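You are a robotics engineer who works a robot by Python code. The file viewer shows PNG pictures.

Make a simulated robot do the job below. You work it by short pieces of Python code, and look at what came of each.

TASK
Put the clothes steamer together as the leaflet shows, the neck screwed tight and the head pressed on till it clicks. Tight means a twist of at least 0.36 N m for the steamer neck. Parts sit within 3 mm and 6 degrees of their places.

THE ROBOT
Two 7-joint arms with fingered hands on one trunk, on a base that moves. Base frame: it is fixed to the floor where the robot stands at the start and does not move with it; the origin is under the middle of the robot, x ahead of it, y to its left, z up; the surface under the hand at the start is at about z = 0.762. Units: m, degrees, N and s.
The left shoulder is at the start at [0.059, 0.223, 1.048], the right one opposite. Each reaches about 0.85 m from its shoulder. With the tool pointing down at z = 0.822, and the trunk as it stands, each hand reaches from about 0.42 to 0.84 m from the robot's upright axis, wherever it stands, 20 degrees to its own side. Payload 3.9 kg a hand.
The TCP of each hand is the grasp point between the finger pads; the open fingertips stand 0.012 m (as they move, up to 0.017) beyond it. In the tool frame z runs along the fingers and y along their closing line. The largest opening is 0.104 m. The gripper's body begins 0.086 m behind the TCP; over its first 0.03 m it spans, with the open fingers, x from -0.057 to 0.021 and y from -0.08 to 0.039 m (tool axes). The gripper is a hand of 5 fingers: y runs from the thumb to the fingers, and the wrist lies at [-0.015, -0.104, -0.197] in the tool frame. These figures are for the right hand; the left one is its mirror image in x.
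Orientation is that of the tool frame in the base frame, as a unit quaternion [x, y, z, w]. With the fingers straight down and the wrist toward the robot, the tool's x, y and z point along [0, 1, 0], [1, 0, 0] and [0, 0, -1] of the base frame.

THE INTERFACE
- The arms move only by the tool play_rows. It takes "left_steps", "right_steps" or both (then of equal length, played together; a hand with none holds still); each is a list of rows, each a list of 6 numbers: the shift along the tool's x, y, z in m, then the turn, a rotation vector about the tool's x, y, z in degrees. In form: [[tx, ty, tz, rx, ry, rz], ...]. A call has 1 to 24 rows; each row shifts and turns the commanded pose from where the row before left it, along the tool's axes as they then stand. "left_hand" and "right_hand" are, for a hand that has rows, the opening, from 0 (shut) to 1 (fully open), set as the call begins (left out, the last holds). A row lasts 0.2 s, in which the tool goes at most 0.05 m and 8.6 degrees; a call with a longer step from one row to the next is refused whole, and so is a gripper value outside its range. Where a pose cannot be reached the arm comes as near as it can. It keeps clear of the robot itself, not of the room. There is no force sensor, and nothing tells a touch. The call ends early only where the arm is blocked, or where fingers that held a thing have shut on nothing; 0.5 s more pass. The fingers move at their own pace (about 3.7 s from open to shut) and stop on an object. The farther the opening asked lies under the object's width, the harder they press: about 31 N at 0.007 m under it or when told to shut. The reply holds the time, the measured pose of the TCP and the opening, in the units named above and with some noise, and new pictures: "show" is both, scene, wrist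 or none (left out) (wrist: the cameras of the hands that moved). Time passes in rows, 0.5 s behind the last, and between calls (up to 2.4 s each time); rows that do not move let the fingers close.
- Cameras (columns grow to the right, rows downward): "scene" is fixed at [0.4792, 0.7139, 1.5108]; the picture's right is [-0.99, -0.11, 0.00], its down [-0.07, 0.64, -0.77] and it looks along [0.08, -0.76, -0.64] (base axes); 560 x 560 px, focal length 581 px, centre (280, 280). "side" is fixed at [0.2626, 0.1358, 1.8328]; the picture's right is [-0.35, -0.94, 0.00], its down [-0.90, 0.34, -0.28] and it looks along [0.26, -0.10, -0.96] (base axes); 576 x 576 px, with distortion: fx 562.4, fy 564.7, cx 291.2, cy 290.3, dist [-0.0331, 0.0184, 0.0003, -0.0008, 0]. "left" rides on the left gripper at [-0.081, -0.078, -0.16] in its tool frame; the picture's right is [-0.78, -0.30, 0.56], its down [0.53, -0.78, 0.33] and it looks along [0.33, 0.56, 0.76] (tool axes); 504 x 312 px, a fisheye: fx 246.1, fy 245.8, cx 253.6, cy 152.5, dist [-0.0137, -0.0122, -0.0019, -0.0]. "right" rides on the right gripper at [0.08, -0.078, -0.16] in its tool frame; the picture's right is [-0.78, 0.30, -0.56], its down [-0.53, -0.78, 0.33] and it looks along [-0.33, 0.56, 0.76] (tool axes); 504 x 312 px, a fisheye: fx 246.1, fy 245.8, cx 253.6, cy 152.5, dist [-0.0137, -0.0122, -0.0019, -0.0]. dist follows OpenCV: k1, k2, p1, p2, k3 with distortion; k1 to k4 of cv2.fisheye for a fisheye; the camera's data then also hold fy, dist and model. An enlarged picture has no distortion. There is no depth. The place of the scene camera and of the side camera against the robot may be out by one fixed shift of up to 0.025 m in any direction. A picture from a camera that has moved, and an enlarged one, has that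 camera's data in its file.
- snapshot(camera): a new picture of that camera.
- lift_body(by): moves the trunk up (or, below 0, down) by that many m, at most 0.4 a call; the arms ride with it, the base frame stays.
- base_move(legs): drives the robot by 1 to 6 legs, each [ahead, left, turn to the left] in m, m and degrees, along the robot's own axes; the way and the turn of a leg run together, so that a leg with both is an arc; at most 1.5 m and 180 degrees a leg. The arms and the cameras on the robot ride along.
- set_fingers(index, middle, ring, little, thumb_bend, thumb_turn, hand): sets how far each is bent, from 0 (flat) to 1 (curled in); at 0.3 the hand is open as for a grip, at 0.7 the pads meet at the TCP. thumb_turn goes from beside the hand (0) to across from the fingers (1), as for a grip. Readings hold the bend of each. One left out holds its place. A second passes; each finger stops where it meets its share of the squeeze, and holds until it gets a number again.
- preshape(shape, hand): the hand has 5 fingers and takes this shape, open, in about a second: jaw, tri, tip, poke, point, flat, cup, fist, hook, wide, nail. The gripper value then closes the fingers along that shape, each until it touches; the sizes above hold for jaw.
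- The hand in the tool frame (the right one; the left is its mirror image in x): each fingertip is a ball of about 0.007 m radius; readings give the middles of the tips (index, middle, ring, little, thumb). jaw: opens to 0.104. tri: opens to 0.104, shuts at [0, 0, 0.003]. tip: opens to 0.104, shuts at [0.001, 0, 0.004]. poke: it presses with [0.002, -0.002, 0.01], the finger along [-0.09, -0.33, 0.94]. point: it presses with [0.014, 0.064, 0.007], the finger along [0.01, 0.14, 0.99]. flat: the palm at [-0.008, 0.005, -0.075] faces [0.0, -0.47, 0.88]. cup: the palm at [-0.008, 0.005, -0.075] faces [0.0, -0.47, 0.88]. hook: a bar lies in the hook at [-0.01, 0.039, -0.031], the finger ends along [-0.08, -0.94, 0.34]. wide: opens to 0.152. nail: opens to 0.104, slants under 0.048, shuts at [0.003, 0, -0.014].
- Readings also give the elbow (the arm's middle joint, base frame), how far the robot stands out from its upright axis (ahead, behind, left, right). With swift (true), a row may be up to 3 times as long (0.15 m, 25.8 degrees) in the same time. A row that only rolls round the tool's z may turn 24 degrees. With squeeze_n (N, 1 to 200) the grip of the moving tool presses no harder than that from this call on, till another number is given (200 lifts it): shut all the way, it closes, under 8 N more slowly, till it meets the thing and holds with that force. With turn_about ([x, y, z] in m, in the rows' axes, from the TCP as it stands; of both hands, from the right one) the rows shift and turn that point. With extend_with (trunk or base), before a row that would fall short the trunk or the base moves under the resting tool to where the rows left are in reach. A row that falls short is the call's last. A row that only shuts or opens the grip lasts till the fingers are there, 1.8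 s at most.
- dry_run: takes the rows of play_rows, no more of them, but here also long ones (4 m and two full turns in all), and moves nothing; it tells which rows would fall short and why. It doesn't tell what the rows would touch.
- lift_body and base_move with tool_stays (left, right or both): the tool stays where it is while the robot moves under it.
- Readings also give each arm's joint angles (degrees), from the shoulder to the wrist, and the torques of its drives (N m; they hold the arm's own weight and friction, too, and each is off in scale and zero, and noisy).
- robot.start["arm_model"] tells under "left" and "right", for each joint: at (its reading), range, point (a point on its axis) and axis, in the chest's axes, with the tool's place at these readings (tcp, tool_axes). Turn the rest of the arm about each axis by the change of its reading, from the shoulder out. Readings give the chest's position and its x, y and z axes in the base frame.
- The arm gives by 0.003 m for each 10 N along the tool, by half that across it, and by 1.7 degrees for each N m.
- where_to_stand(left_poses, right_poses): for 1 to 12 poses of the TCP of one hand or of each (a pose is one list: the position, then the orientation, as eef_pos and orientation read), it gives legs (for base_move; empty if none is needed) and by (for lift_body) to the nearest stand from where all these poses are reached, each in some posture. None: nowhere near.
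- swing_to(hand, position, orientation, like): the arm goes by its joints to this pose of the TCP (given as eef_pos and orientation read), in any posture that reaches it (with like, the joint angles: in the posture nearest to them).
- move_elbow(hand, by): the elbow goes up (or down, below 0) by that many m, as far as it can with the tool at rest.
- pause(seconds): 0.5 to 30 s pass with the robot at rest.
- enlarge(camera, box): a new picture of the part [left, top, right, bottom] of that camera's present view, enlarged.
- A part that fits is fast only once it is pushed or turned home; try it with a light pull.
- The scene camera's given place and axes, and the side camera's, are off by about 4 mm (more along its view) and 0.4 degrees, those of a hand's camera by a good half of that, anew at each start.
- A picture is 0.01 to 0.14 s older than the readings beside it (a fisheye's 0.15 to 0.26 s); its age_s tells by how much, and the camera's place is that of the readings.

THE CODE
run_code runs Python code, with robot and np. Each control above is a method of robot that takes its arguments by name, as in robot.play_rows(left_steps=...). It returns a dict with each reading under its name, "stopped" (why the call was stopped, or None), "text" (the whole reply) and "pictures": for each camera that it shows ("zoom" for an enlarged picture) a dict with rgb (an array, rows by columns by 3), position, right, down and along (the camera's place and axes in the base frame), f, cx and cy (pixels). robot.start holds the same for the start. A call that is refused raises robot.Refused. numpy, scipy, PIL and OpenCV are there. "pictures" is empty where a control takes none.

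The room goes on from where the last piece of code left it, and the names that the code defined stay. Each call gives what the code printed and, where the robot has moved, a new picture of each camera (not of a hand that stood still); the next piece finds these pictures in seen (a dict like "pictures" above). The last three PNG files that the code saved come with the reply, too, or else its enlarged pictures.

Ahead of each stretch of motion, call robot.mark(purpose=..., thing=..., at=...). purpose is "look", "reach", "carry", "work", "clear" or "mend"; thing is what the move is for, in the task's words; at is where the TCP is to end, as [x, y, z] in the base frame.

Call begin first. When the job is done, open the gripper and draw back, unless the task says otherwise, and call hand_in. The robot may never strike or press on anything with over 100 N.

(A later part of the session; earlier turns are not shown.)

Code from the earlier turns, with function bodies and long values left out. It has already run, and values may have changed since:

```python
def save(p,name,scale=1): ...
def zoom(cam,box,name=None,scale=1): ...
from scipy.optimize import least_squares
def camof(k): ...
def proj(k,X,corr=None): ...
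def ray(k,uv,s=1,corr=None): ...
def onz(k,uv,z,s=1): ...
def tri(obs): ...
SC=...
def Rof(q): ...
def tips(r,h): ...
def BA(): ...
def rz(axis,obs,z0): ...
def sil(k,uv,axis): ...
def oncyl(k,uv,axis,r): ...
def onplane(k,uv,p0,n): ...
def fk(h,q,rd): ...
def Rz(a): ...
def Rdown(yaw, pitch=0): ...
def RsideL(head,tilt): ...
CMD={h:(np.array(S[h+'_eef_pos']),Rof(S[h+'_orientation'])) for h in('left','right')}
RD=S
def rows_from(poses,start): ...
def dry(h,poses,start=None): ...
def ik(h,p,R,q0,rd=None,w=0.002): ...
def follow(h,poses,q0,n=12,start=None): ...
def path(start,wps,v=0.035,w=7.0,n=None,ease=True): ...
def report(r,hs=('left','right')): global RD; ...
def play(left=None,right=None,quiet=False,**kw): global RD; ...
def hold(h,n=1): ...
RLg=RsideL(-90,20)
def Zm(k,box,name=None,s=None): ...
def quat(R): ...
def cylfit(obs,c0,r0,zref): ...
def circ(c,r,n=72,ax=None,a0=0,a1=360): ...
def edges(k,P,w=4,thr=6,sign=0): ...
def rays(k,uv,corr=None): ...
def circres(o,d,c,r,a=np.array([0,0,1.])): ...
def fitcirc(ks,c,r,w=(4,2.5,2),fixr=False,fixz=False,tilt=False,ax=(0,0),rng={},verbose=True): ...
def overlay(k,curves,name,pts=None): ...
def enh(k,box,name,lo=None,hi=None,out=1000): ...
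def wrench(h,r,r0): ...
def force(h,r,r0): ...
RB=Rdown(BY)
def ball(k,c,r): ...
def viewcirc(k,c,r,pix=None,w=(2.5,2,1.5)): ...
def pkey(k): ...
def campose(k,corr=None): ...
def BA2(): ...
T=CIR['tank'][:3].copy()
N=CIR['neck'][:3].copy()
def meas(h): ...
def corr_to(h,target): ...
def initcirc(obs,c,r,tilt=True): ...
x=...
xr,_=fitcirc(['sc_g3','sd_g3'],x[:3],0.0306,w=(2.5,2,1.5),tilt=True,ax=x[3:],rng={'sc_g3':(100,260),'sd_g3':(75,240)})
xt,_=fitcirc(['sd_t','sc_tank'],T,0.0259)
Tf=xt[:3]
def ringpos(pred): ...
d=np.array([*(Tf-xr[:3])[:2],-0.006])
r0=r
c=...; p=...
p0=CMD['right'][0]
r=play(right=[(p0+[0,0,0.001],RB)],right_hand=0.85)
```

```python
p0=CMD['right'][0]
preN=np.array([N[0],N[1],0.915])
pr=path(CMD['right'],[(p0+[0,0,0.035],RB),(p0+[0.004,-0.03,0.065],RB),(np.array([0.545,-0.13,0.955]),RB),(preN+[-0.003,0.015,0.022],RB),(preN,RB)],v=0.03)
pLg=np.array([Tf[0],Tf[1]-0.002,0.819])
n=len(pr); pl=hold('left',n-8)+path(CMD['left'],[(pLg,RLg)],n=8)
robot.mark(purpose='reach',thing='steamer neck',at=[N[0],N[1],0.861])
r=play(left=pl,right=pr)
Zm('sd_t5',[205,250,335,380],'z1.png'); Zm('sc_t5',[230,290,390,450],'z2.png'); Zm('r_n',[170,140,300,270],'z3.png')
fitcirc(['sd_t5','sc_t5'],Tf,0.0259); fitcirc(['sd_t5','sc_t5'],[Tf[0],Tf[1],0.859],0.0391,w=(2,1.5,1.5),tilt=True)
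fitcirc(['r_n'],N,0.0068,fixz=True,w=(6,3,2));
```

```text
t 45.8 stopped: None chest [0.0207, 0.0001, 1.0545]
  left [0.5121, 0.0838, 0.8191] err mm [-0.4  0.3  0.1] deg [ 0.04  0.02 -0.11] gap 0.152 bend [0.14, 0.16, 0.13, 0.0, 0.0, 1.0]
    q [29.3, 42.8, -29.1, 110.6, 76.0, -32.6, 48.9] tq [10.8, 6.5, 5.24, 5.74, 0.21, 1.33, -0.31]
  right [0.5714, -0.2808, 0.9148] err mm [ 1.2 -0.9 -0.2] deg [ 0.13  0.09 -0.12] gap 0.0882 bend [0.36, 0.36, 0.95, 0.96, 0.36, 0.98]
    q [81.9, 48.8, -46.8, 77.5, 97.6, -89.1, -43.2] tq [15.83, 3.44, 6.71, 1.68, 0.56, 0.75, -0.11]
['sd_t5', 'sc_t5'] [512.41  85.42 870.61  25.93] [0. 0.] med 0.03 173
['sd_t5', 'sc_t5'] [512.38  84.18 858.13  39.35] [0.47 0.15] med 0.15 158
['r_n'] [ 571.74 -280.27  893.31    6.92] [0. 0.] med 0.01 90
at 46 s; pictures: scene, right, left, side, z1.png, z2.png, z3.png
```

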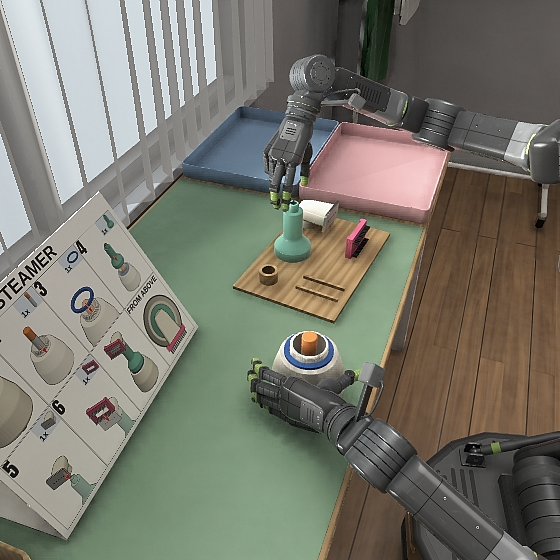

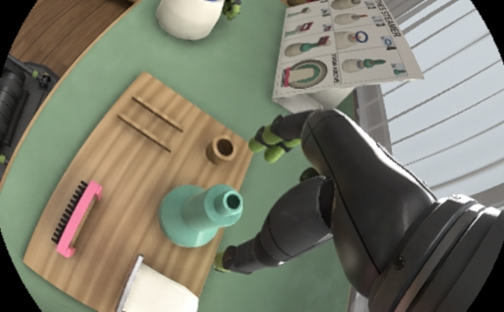

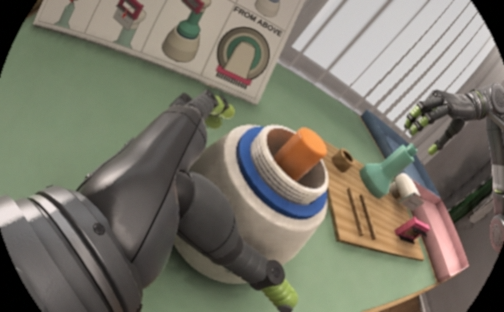

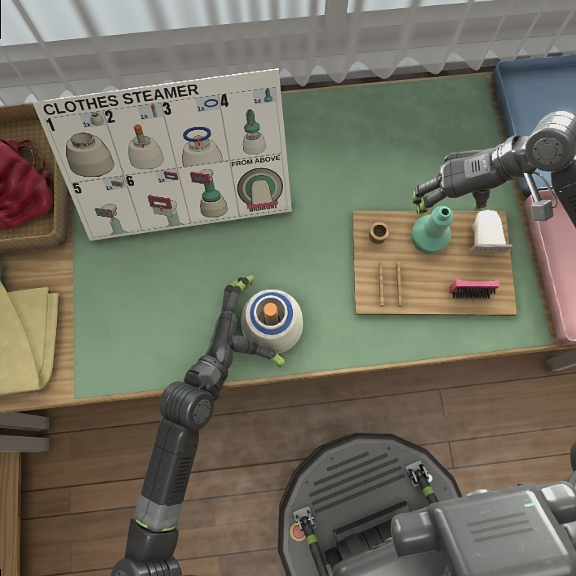

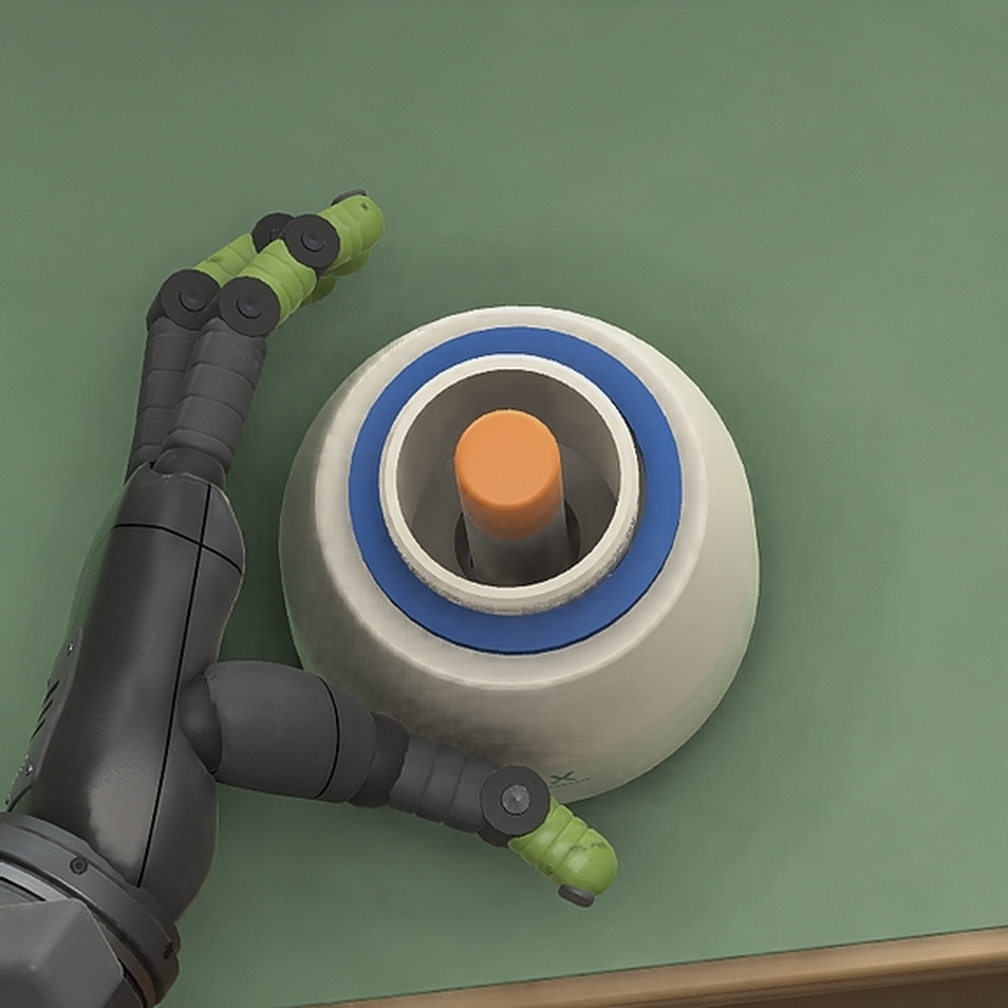

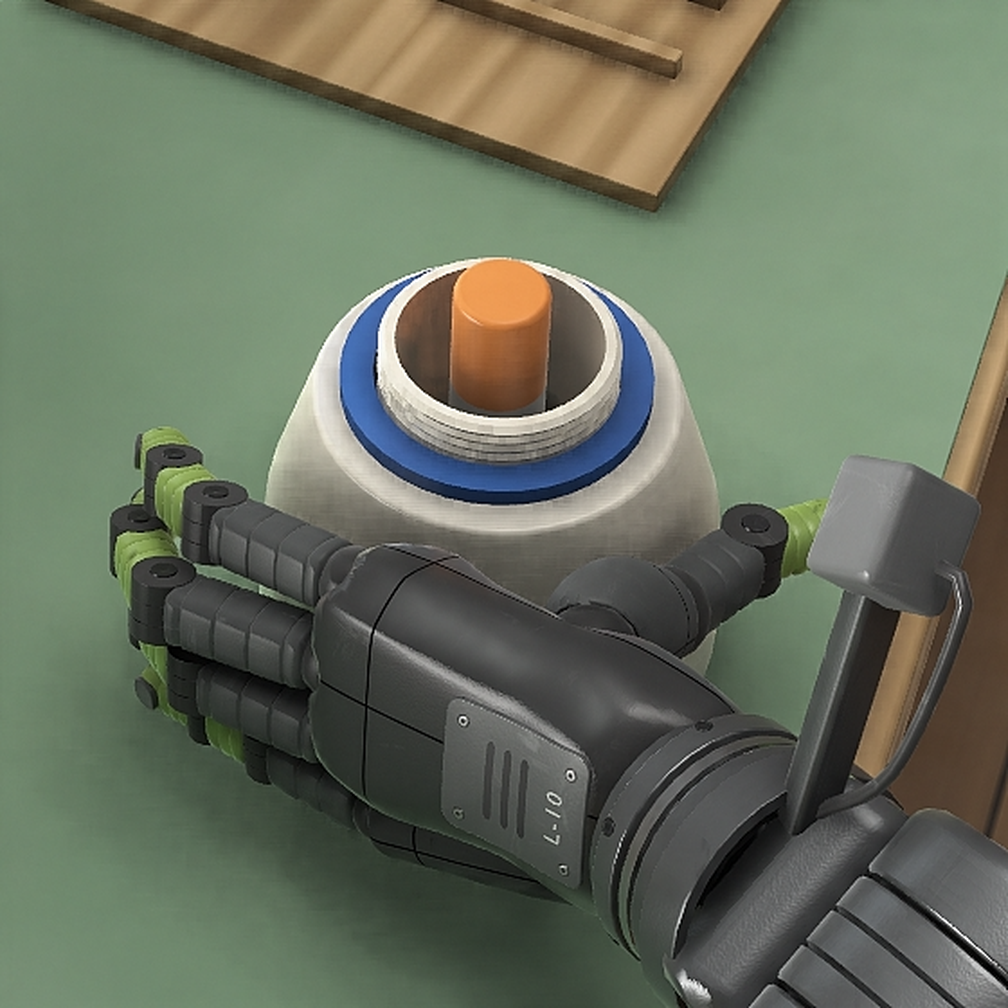

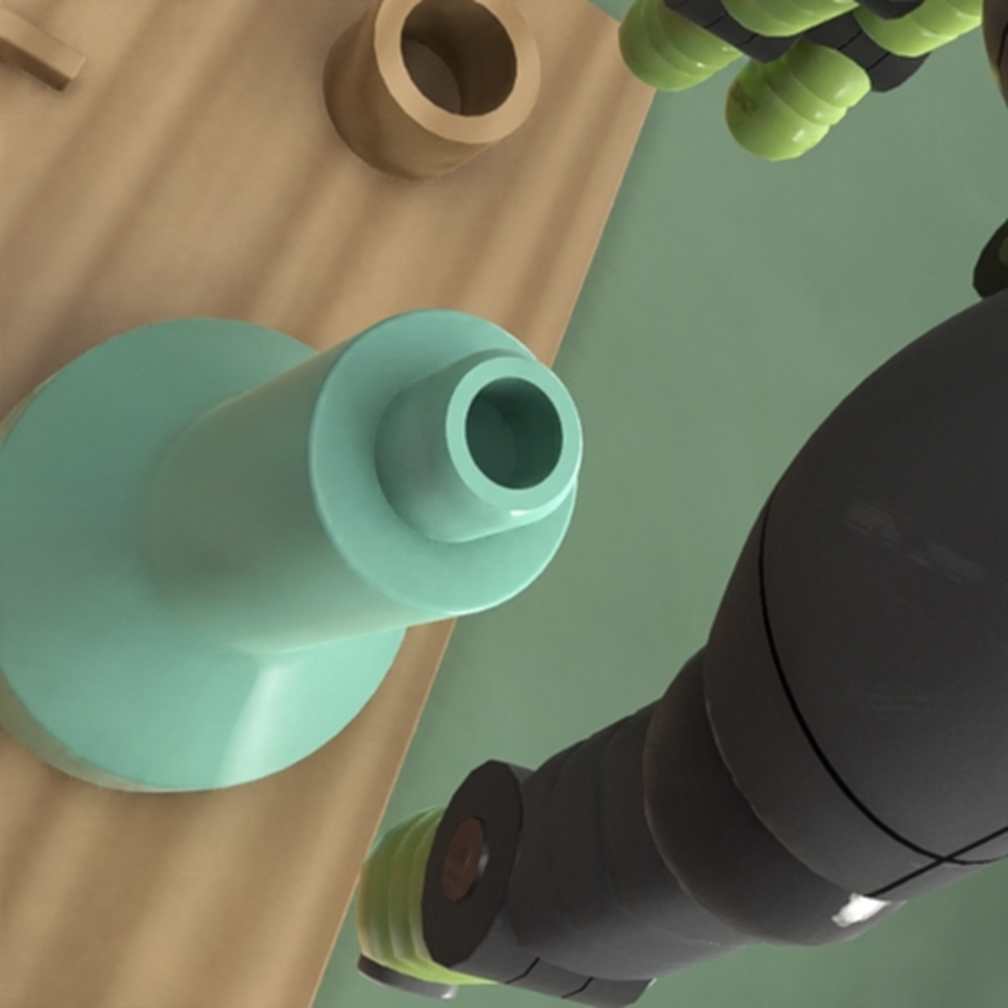

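```python
Zm('r_h3',[105,240,215,312]); Zm('r_br3',[35,170,125,265])
gN=CMD['right'][0]+[0.0003,0.0005,0]; gN[2]=0.8605
rL0=RD
robot.mark(purpose='reach',thing='steamer neck',at=gN.tolist())
r=play(left=hold('left',6),right=path(CMD['right'],[(gN,RB)],n=6),left_hand=0,right_hand=0.53,squeeze_n=22)
print(r['left_fingertips'])
r=play(right=hold('right',1),right_hand=0,squeeze_n=25); print(r['right_fingertips']); report(r,['left']); print(r['left_fingertips'],force('left',r,rL0))
Zm('sd_t5',[205,250,335,380],'z1.png'); Zm('sc_t5',[230,290,390,450],'z2.png'); Zm('r_n2',[150,120,320,290],'z3.png')
xt,_=fitcirc(['sd_t5','sc_t5'],Tf,0.0259,w=(6,3,2,1.5),tilt=True);
```

```text
t 47.5 stopped: None chest [0.0219, -0.0008, 1.0559]
  left [0.5151, 0.0859, 0.8203] err mm [2.6 2.4 1.3] deg [0.1  0.05 0.07] gap 0.1114 bend [0.28, 0.29, 0.28, 0.33, 0.12, 0.97]
    q [29.2, 42.8, -29.1, 110.3, 76.2, -32.4, 48.5] tq [10.49, 5.76, 3.86, 6.43, 0.55, 0.69, -0.3]
  right [0.5712, -0.2805, 0.8614] err mm [ 0.7 -1.1  0.9] deg [ 0.13  0.09 -0.12] gap 0.0551 bend [0.49, 0.49, 0.95, 0.96, 0.49, 1.0]
    q [75.7, 49.9, -48.3, 78.9, 96.9, -82.9, -46.1] tq [15.28, 5.34, 6.64, 2.61, 0.62, 0.88, -0.03]
[[-0.0065, 0.0617, 0.0009], [0.0112, 0.0603, 0.0026], [0.0271, 0.0632, -0.0022], [0.0433, 0.0545, -0.018], [0.0004, -0.065, -0.0014]]
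t 49.2 stopped: None chest [0.0214, -0.0004, 1.0559]
  right [0.5714, -0.2805, 0.8614] err mm [ 0.9 -1.1  0.9] deg [ 0.11 -0.02 -0.12] gap 0.0298 bend [0.58, 0.59, 0.98, 0.99, 0.57, 1.0]
    q [75.7, 49.8, -48.3, 78.8, 96.9, -83.0, -46.2] tq [16.31, 3.93, 6.44, 2.13, 0.65, 0.81, -0.07]
[[0.0105, 0.0226, 0.0041], [-0.0092, 0.0219, 0.0028], [-0.0247, -0.0071, -0.061], [-0.0357, -0.0069, -0.0657], [0.001, -0.0236, 0.0037]]
t 49.2 stopped: None chest [0.0214, -0.0004, 1.0559]
  left [0.5137, 0.0877, 0.8208] err mm [1.2 4.2 1.8] deg [ 0.22 -0.25 -0.22] gap 0.0976 bend [0.28, 0.29, 0.28, 0.34, 0.36, 0.97]
    q [29.2, 43.0, -29.1, 110.3, 76.8, -32.4, 48.0] tq [10.48, 5.43, 3.53, 6.41, 0.45, 0.76, -0.2]
[[-0.0059, 0.0613, 0.0025], [0.0112, 0.0603, 0.0026], [0.0281, 0.063, -0.0017], [0.0425, 0.0528, -0.0174], [-0.0011, -0.0596, 0.0007]] [-1.8 -3.2 -1.2]
['sd_t5', 'sc_t5'] [512.4   85.42 870.62  25.92] [-0.15  0.03] med 0.03 173
at 49 s; pictures: scene, right, left, side, z1.png, z2.png, z3.png
```

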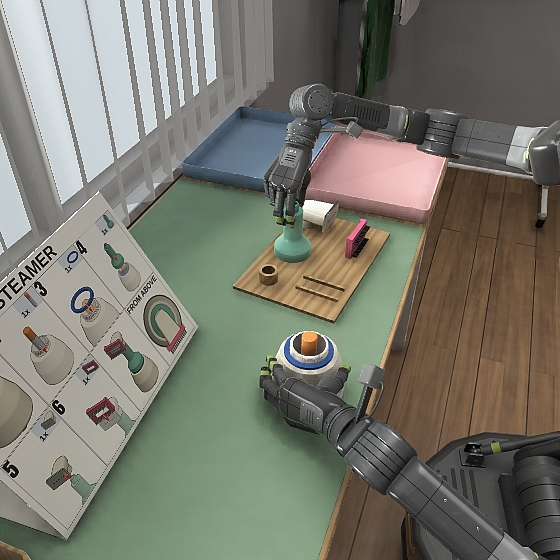

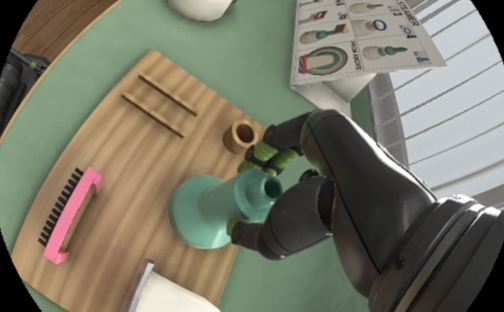

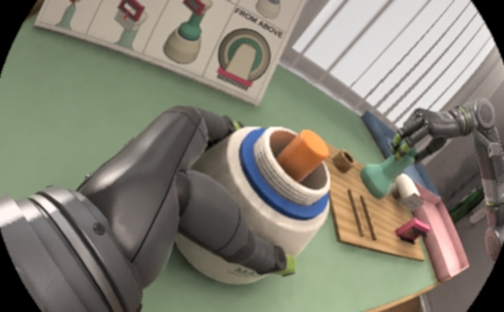

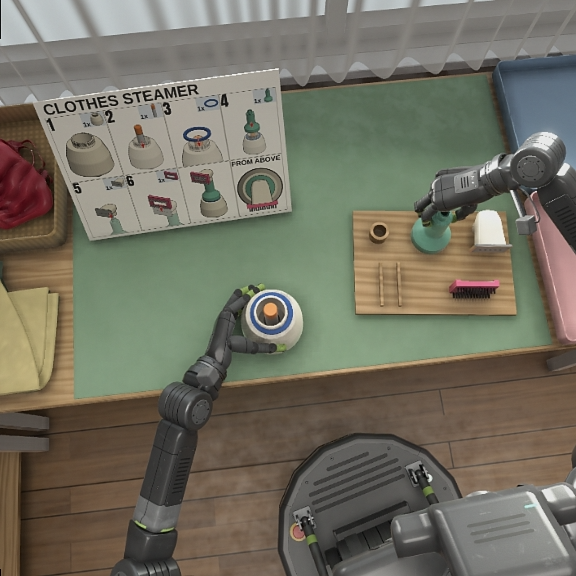

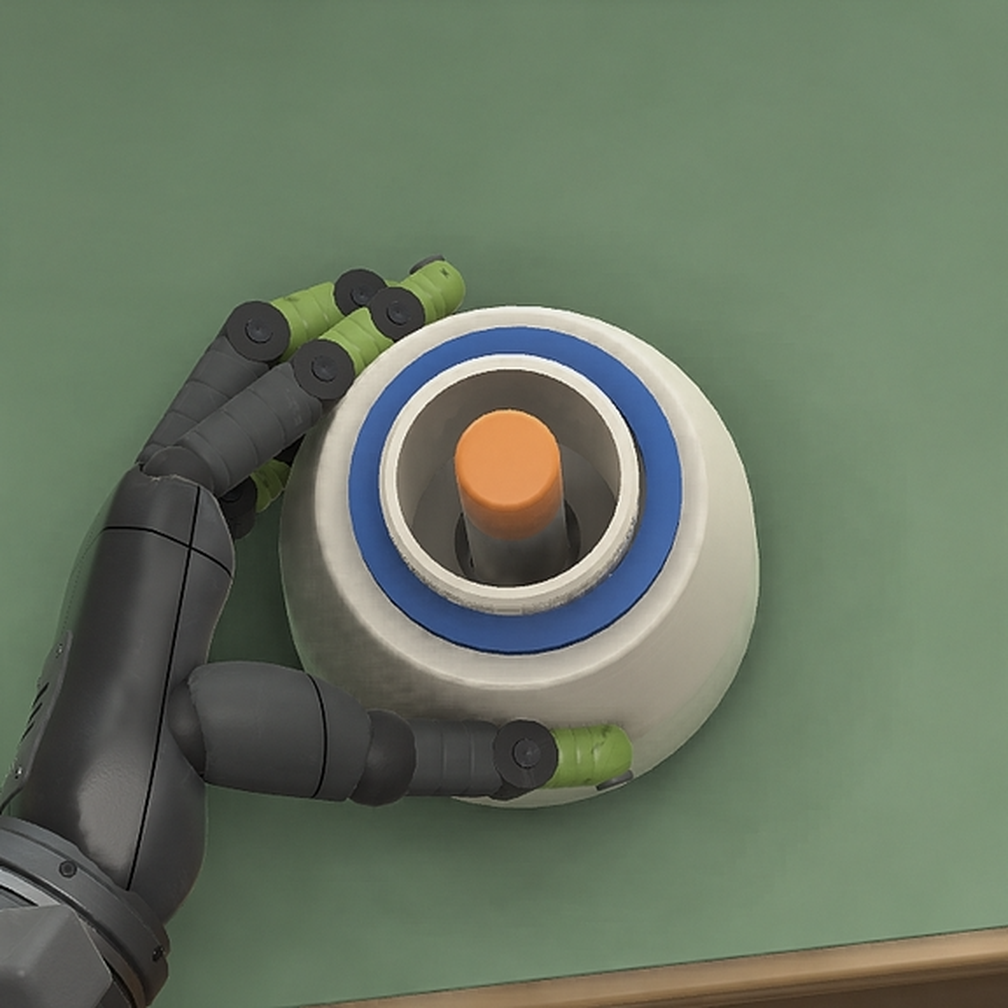

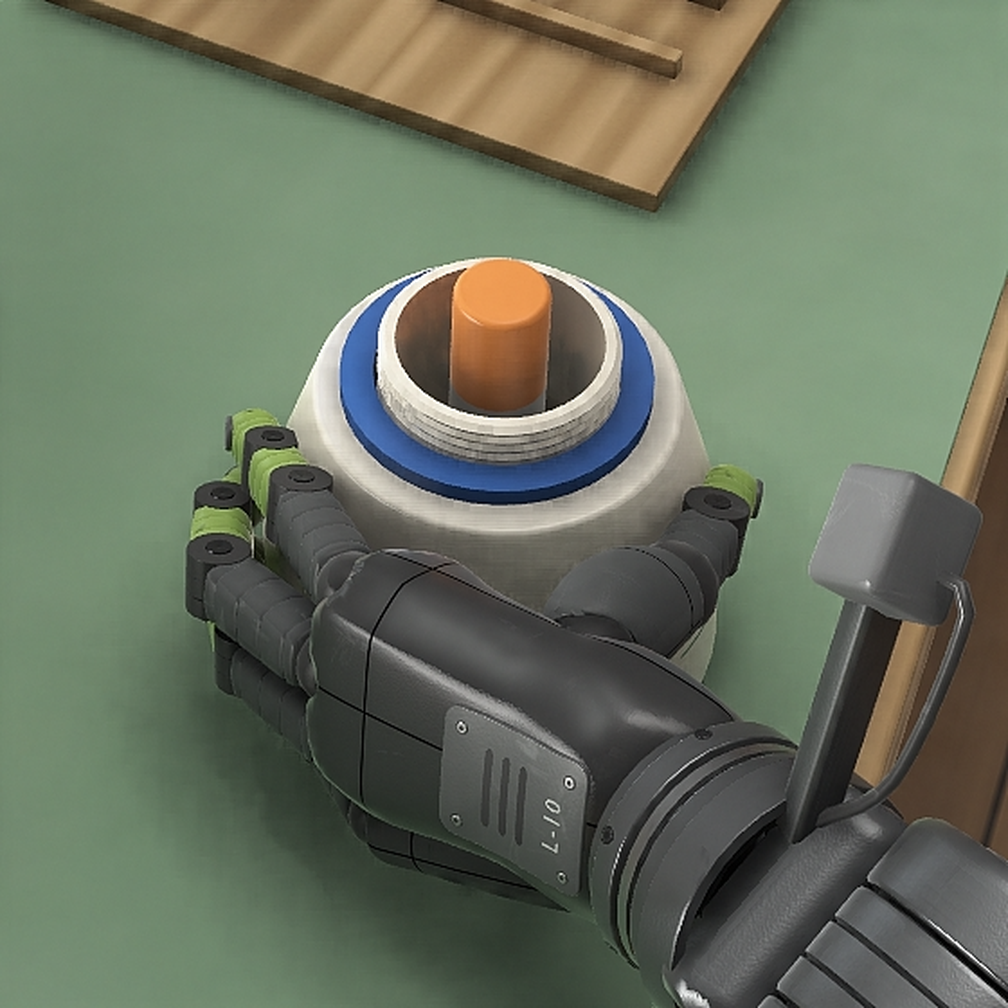

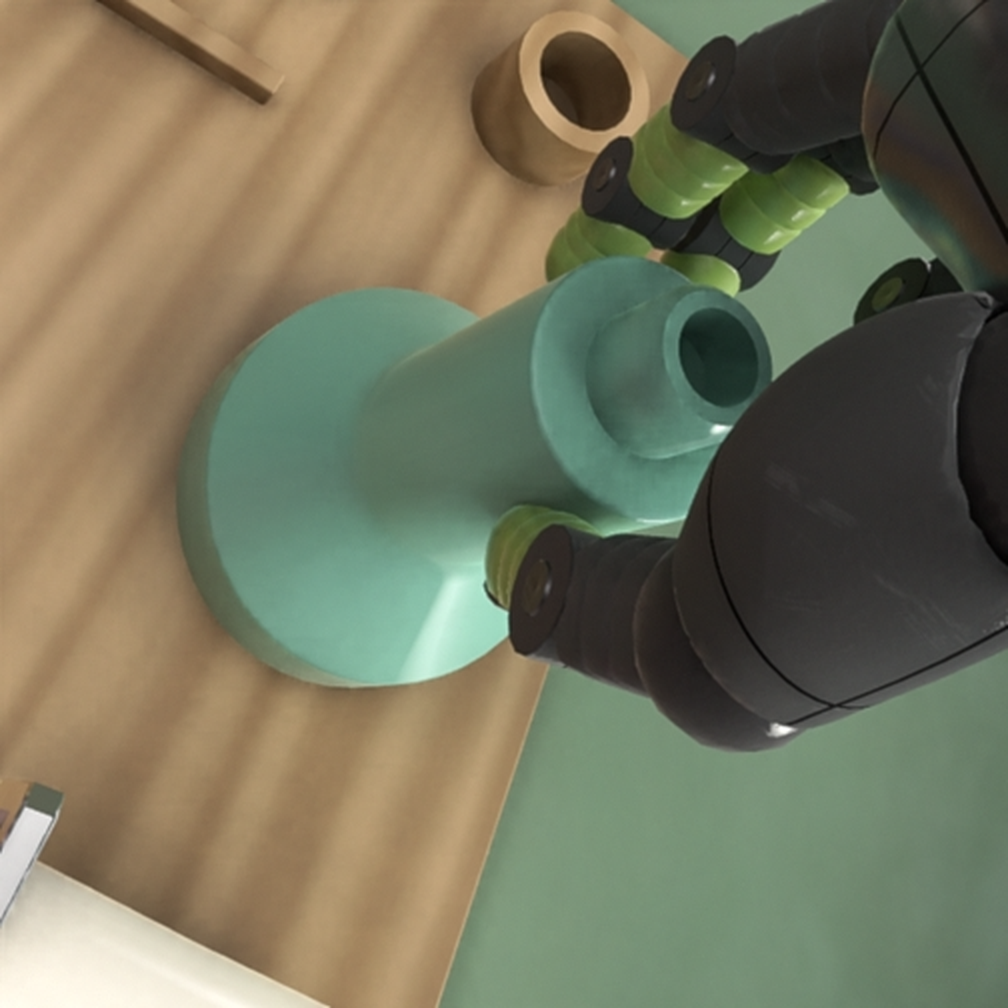

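```python
Tf=xt[:3].copy()
P=np.array([Tf[0],Tf[1],0.955])
for y0 in(120,130,140,150):
    t=dry('right',[(gN+[0,0,0.1],RB),(P+[0,0,0.055],Rdown(y0)),(P,Rdown(y0))]+[(P,Rdown(y)) for y in(90,30,0,-15,-30,-45,-60)])['text']; print(y0,t.split('\n')[0])
```

```text
120 every row is in reach
130 every row is in reach
140 every row is in reach
150 right hand would fall short: row 2 (row 2: joint 6 at its end (1 is at the shoulder); short by 0.008 m and 2.0 degrees; another posture of the arm reaches the last pose; with extend_with the robot looks for a place from which the rows are in reach)
at 49 s; pictures: scene, side
```

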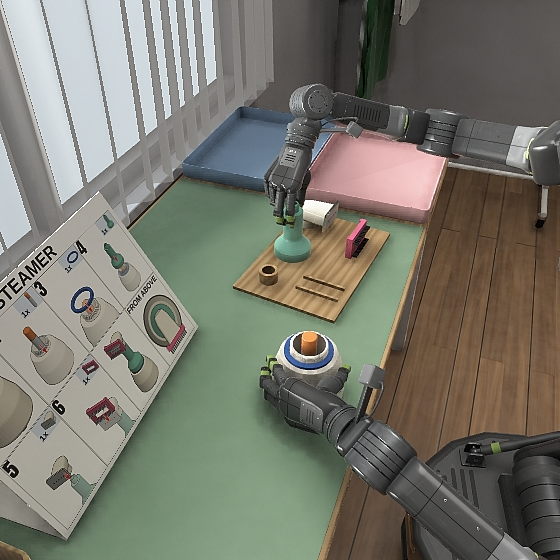

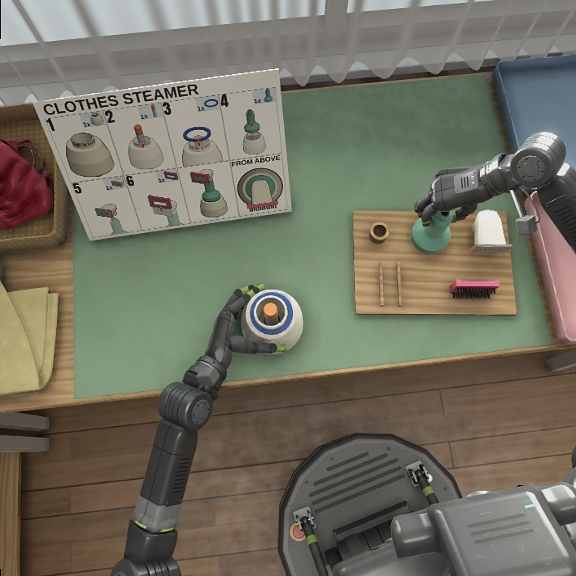

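```python
Y0=130
up=np.array([Tf[0],Tf[1],0.968])
robot.mark(purpose='carry',thing='steamer neck',at=[Tf[0],Tf[1],0.957])
ps=path(CMD['right'],[(gN+[0,0,0.025],RB),(np.array([0.556,-0.2,0.955]),Rdown(80)),(np.array([0.525,0.0,1.0]),Rdown(118)),(up+[0,-0.003,0.03],Rdown(Y0)),(up+[0,0,0.012],Rdown(Y0)),(up,Rdown(Y0))],v=0.024,w=6)
print(len(ps))
r=play(right=ps); print(r['right_fingertips'])
Zm('sd_n',[215,250,325,360],'z1.png'); Zm('sc_n',[255,272,365,382],'z2.png'); Zm('l_n',[225,50,400,235],'z3.png'); Zm('r_n3',[150,120,320,290])
```

```text
21
t 54.1 stopped: None chest [0.0215, 0.0024, 1.0535]
  right [0.5128, 0.0875, 0.9668] err mm [ 0.4  2.1 -1.2] deg [-0.19  0.18 -0.38] gap 0.029 bend [0.57, 0.59, 1.0, 1.0, 0.57, 1.0]
    q [105.8, -1.7, -73.7, 47.7, 120.2, -97.0, -72.9] tq [18.74, 2.38, 6.44, 0.8, 0.77, 0.51, -0.01]
[[0.0086, 0.0228, 0.0046], [-0.0112, 0.0212, 0.0036], [-0.025, -0.0054, -0.0648], [-0.0375, -0.0051, -0.0695], [0.001, -0.0236, 0.0037]]
at 54 s; pictures: scene, right, side, z1.png, z2.png, z3.png
```

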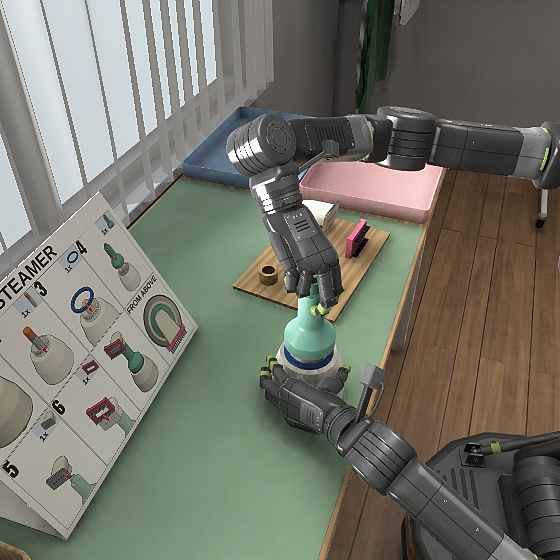

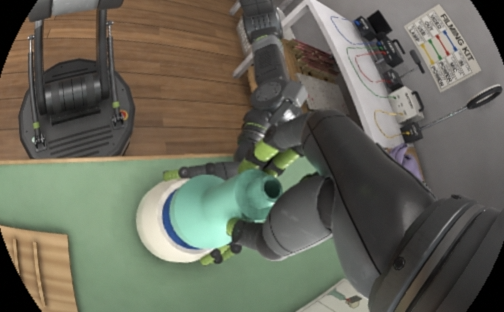

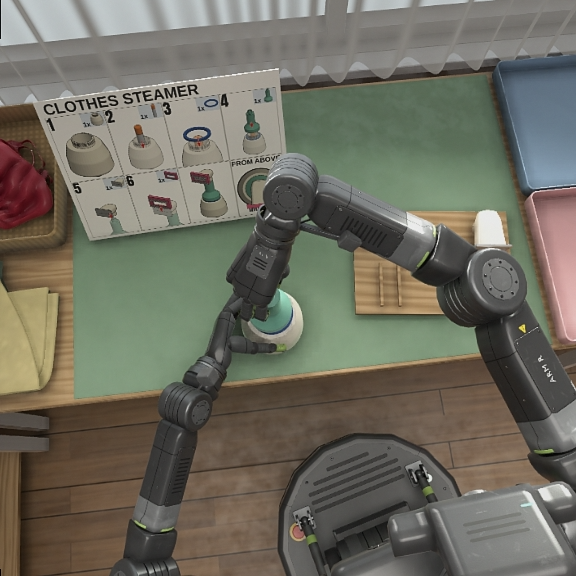

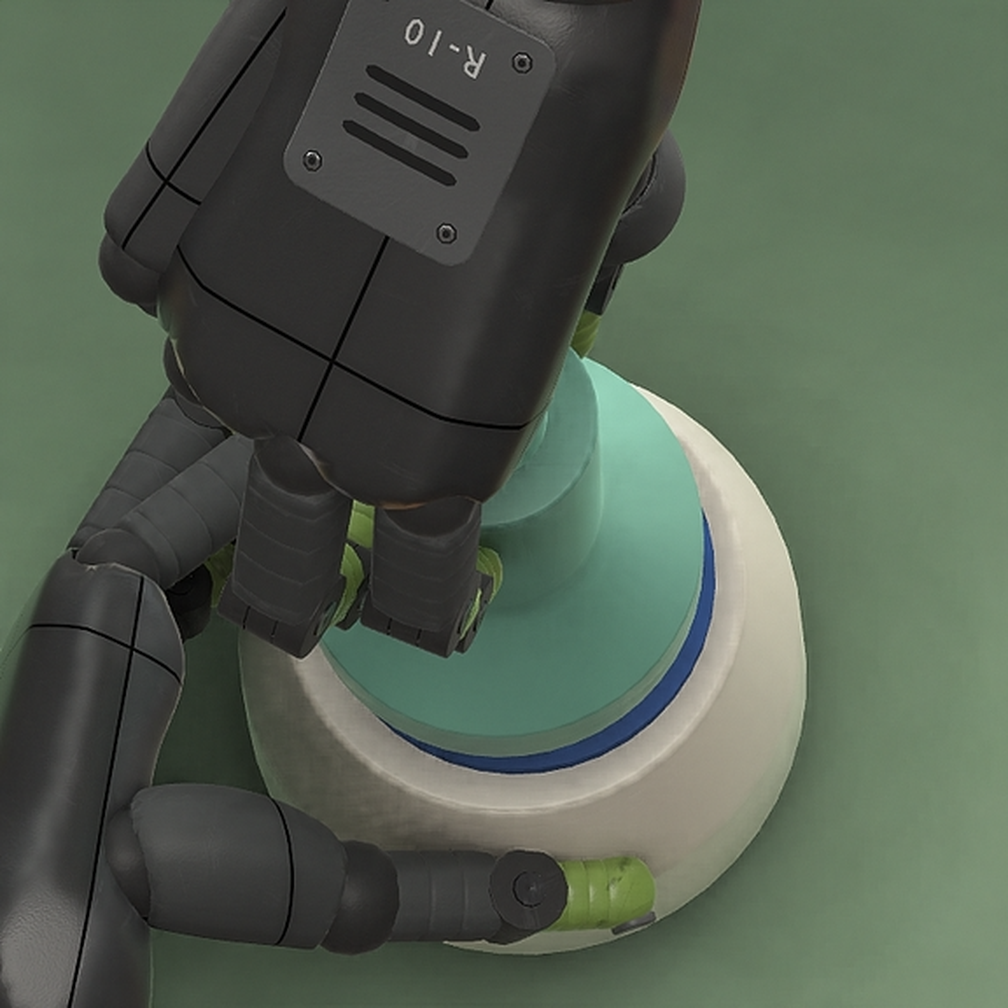

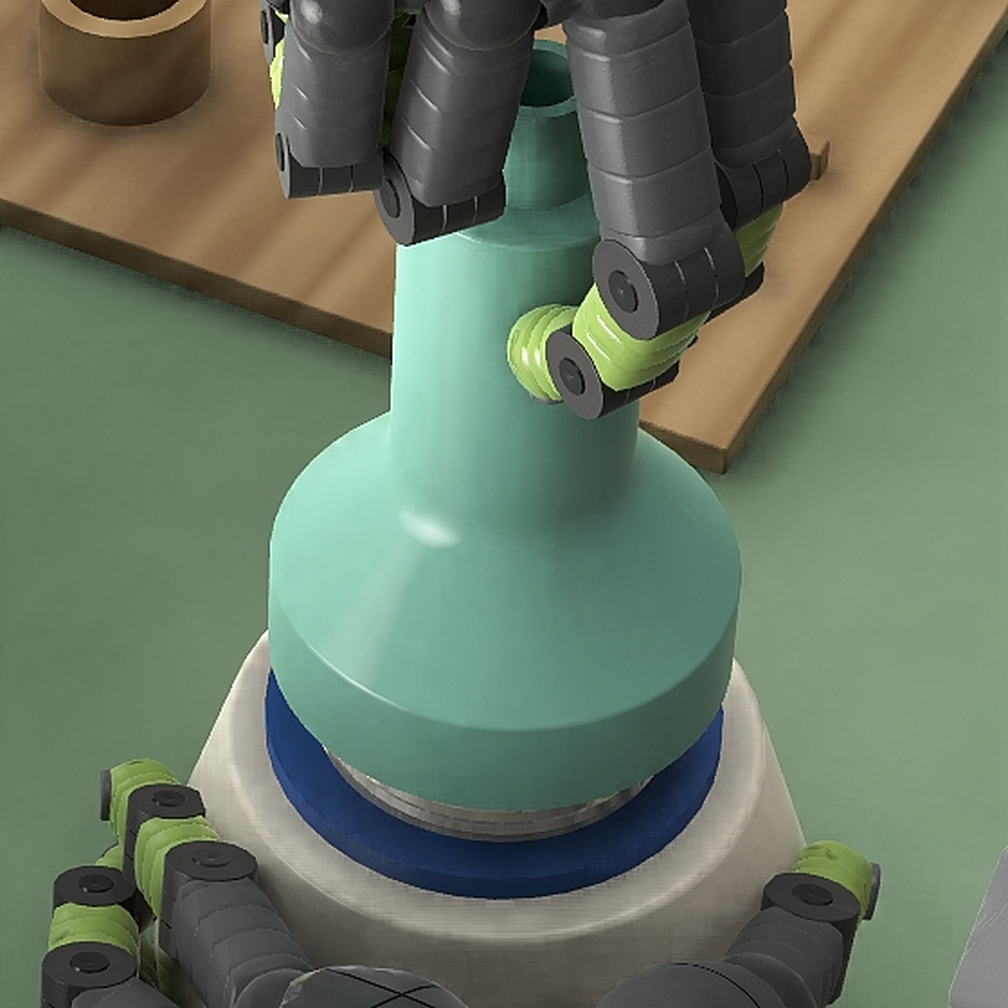

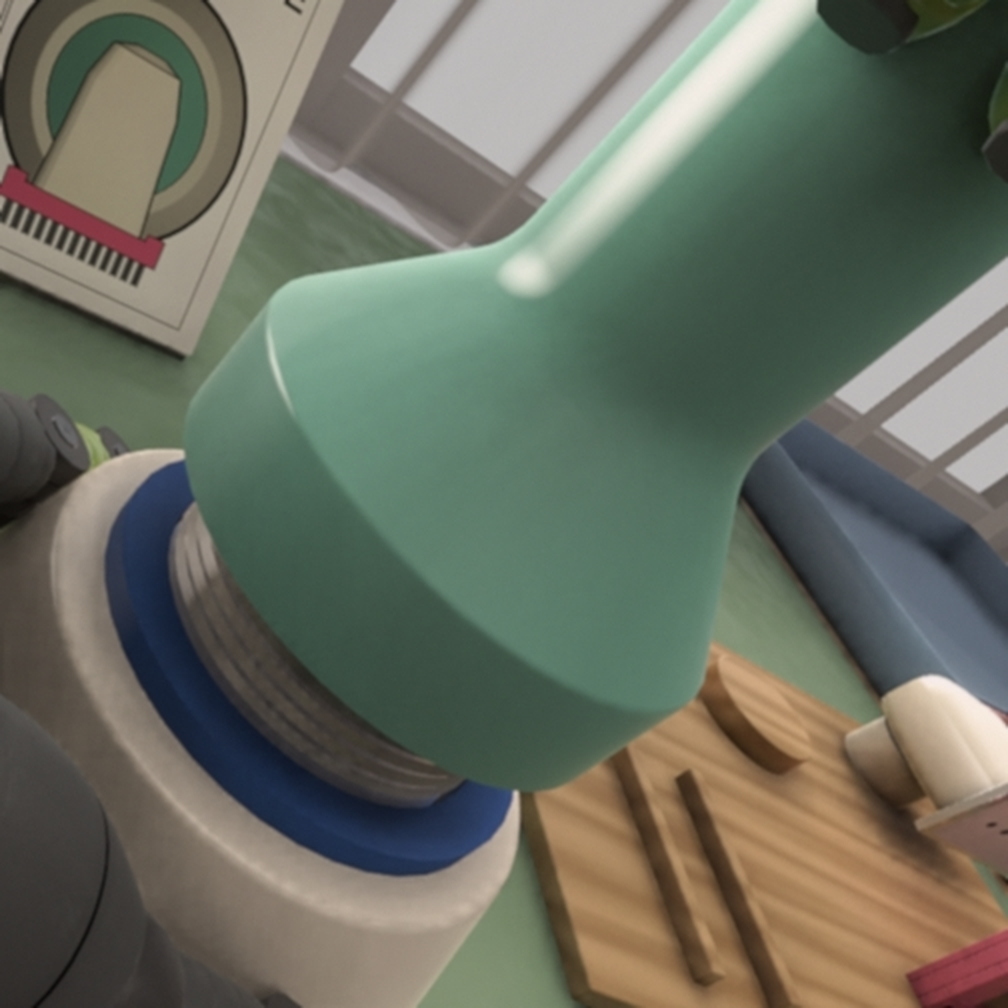

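```python
xh,_=fitcirc(['sc_head','sd_head2'],N,0.0068)
def fit_rz(ks,axis,r,z,rng={},w=(3,2,1.5)):
    x=np.array([r,z])
    for ww in w:
        RS=[rays(k,edges(k,circ([axis[0],axis[1],x[1]],x[0],90,None,*rng.get(k,(0,360))),ww,thr=3)) for k in ks]
        s=least_squares(lambda y:np.concatenate([circres(o,d,np.array([axis[0],axis[1],y[1]]),y[0]) for o,d in RS])*1000,x,loss='cauchy',f_scale=.25,x_scale=.001); x=s.x
    print(x,np.median(abs(s.fun)),len(s.fun)); return x
b=fit_rz(['sc_head','sc_ring','sd_ring'],xh,0.0386,0.770,{'sc_head':(50,175),'sc_ring':(15,175),'sd_ring':(60,190)})
s_=fit_rz(['sc_head','sc_ring','sd_ring'],xh,0.0388,0.789,{'sc_head':(50,200),'sc_ring':(-10,200),'sd_ring':(0,270)})
t_=fit_rz(['sc_head','sd_ring'],xh,0.0198,0.8752)
NM=[(b[0],0),(s_[0],s_[1]-b[1]),(t_[0],t_[1]-b[1]),(xh[3],xh[2]-b[1])]; print(NM)
def fitbody(spec,x0,model=NM,w=(6,3,2,1.5),tiltprior=None,thr=3):
    x=np.array(x0,float)
    def ax(x): a=np.array([x[3],x[4],1]); return a/np.linalg.norm(a)
    for ww in w:
        D=[]
        for k,i,rg in spec:
            r,h=model[i]; e=edges(k,circ(x[:3]+ax(x)*h,r,50,x[3:],*rg),ww,thr=thr)
            if len(e): D.append((rays(k,e),r,h))
        def res(y):
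            return np.concatenate([circres(*od,y[:3]+ax(y)*h,r,ax(y))*1000 for od,r,h in D]+([np.repeat((y[3:]-tiltprior)*30,20)] if tiltprior is not None else []))
        s=least_squares(res,x,loss='cauchy',f_scale=.3,x_scale=[.001]*3+[.01]*2); x=s.x
    print('body',(x[:3]*1000).round(2),'tilt',np.degrees(x[3:]).round(2),'med',np.median(abs(s.fun)).round(2),len(s.fun)); return x
def bodycurves(x,model=NM):
    a=np.array([x[3],x[4],1]); a/=np.linalg.norm(a); return [circ(x[:3]+a*h,r,73,x[3:],0,359.9) for r,h in model]
x=initcirc({'sc_n':[(270,560),(380,697),(510,730),(660,693),(741,580)],'sd_n':[(703,530),(650,660),(500,735),(380,700),(640,390)]},[Tf[0],Tf[1],0.895],s_[0],tilt=False); print(x)
xn=fitbody([('sc_n',0,(15,170)),('sc_n',1,(-25,205)),('sd_n',1,(110,300)),('sd_n',0,(140,215)),('sd_n',2,(180,300)),('sc_n',2,(55,130)),('sc_n',3,(80,130)),('sc_n',3,(230,260))],[x[0],x[1],x[2]-NM[1][1],0,0],w=(4,3,2,1.5))
print((xn[:3]-Tf)*1000)
overlay('sc_n',bodycurves(xn),'z1.png'); overlay('sd_n',bodycurves(xn),'z2.png'); overlay('r_n3',bodycurves(xn),'z3.png')
```

```text
['sc_head', 'sd_head2'] [ 570.17 -279.91  893.25    6.91] [0. 0.] med 0.02 180
[0.0389 0.771 ] 0.05723173698650196 260
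[0.0388 0.79  ] 0.10766903792624105 258
[0.0199 0.8758] 0.10131174055598072 165
[(np.float64(0.03888499231618984), 0), (np.float64(0.03883398330689793), np.float64(0.018995366000348568)), (np.float64(0.019922041529346773), np.float64(0.10478917786723241)), (np.float64(0.006913921515052054), np.float64(0.12222149124949755))]
[ 0.5123  0.087   0.8968 -0.      0.    ]
body [512.14  86.82 877.14] tilt [-0.55 -0.18] med 0.07 356
[-0.2583  1.3999  6.5196]
at 54 s; pictures: z1.png, z2.png, z3.png
```

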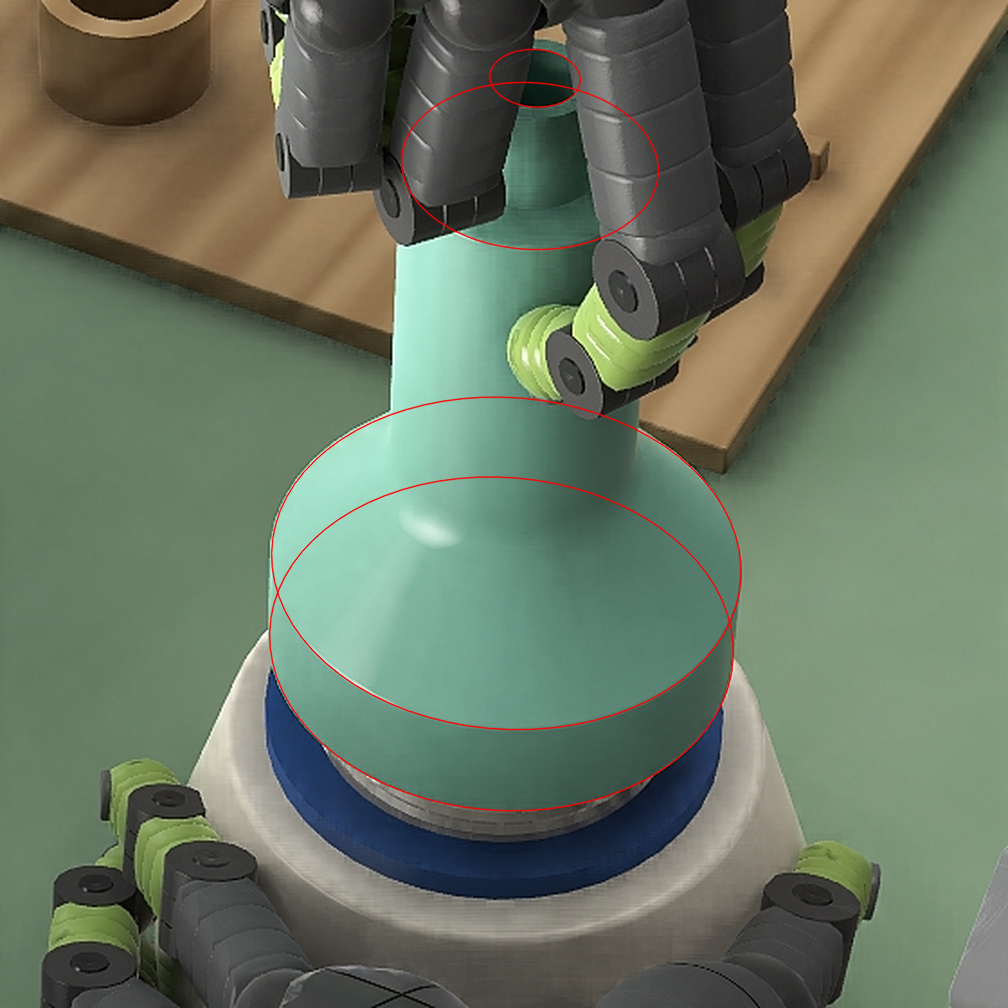

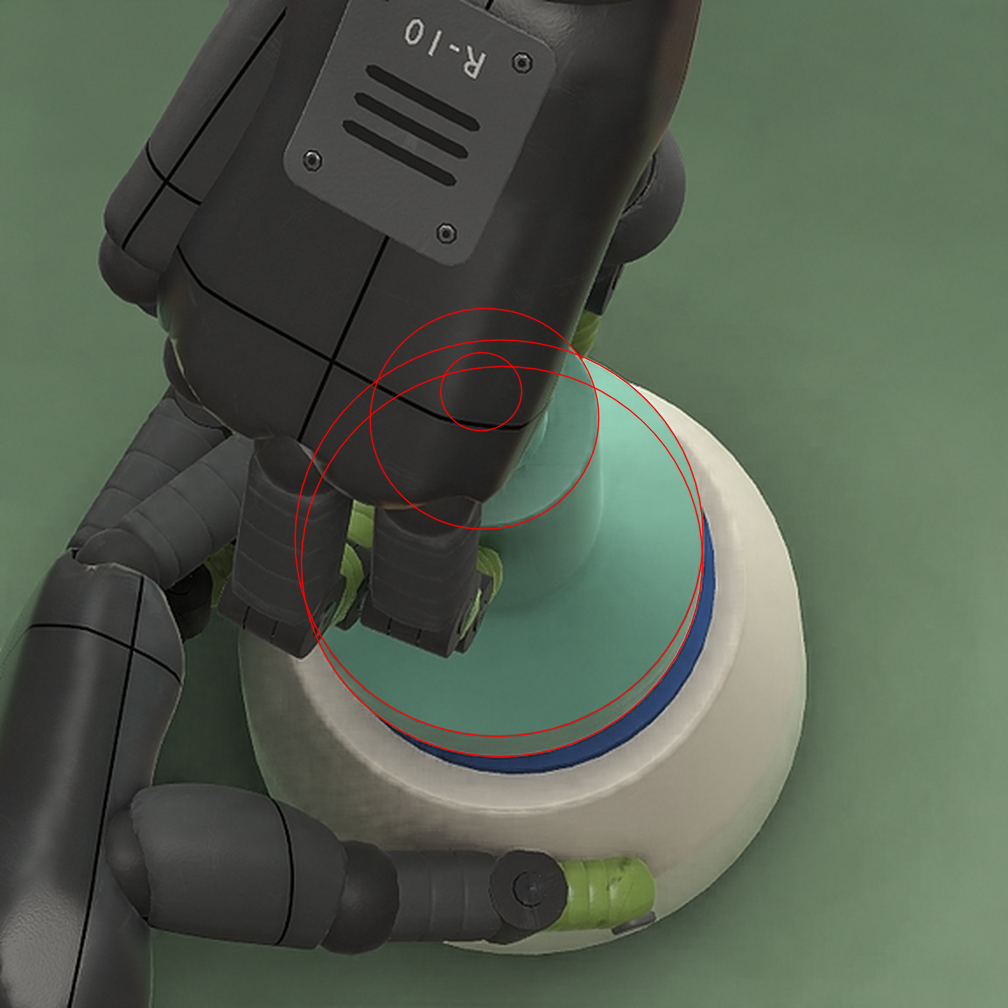

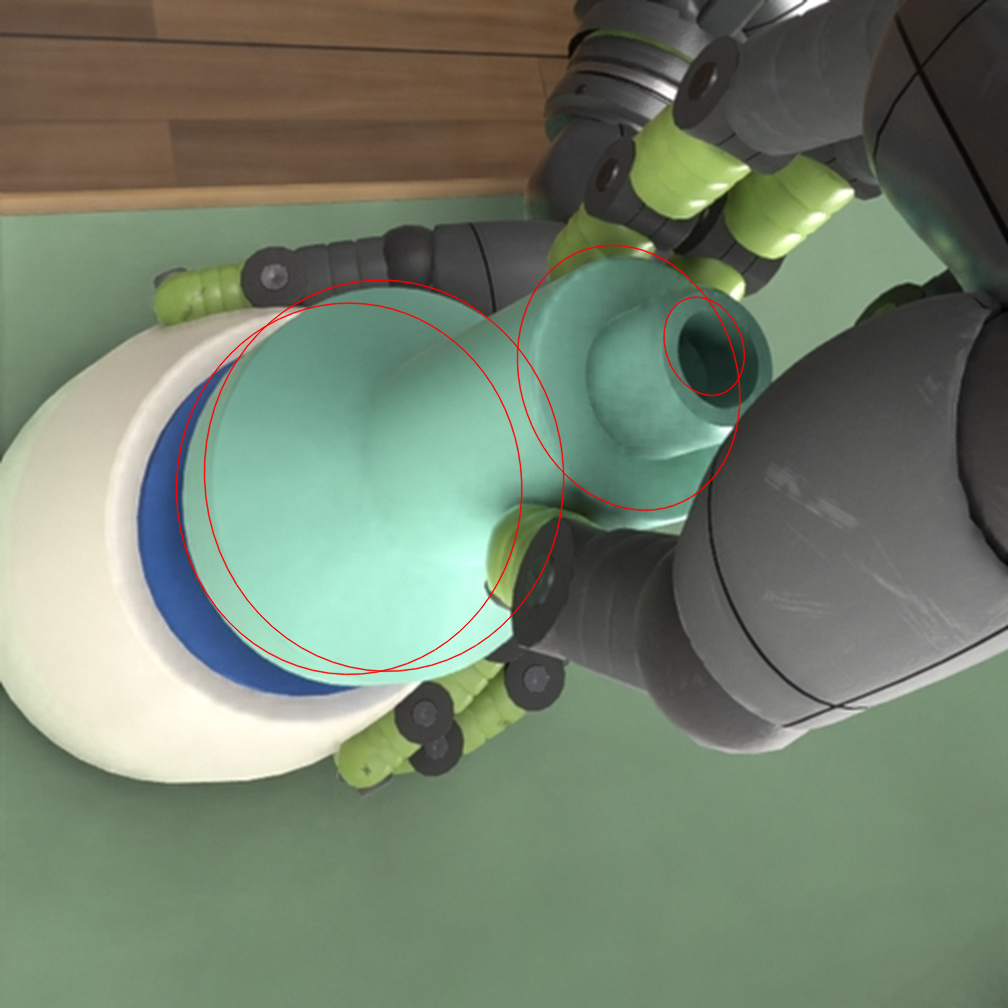

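```python
def neckpos(x0,show=False,w=(8,4,2,1.5),tp=(0,0)):
    Zm('sd_n',[215,250,325,360]); Zm('sc_n',[255,272,365,382])
    x=fitbody([('sc_n',1,(-20,200)),('sd_n',1,(110,250)),('sc_n',0,(50,135)),('sd_n',2,(150,230)),('sc_n',2,(55,130))],x0,w=w,tiltprior=np.array(tp))
    if show: overlay('sc_n',bodycurves(x),'z1.png')
    return x
r0=RD; p=CMD['right'][0]; d=np.array([0.0006,-0.0013,-0.0095])
r=play(right=[(p+d*[0.8,0.8,0.3],Rdown(Y0)),(p+d*[1,1,0.65],Rdown(Y0)),(p+d,Rdown(Y0))]); r0=r
z_exp=xn[2]-0.0095
xn=neckpos(xn+[*d,0,0],True); print('lag',(xn[2]-z_exp)*1000,(xn[:3]-Tf)*1000)
Zm('l_n',[225,50,400,235],'z3.png');
```

```text
t 55.7 stopped: None chest [0.0213, 0.0023, 1.054]
  right [0.5139, 0.0846, 0.9586] err mm [0.9 0.5 0.1] deg [-0.19  0.18 -0.38] gap 0.0293 bend [0.58, 0.59, 1.0, 1.0, 0.57, 1.0]
    q [106.3, -0.6, -77.7, 48.8, 123.4, -94.9, -73.9] tq [18.96, 1.68, 5.72, 0.94, 0.82, 0.56, 0.03]
body [512.83  85.19 869.38] tilt [-0.17 -0.38] med 0.09 246
lag 1.7453162310978598 [ 0.4241 -0.2278 -1.2351]
at 56 s; pictures: scene, right, side, z1.png, z3.png
```

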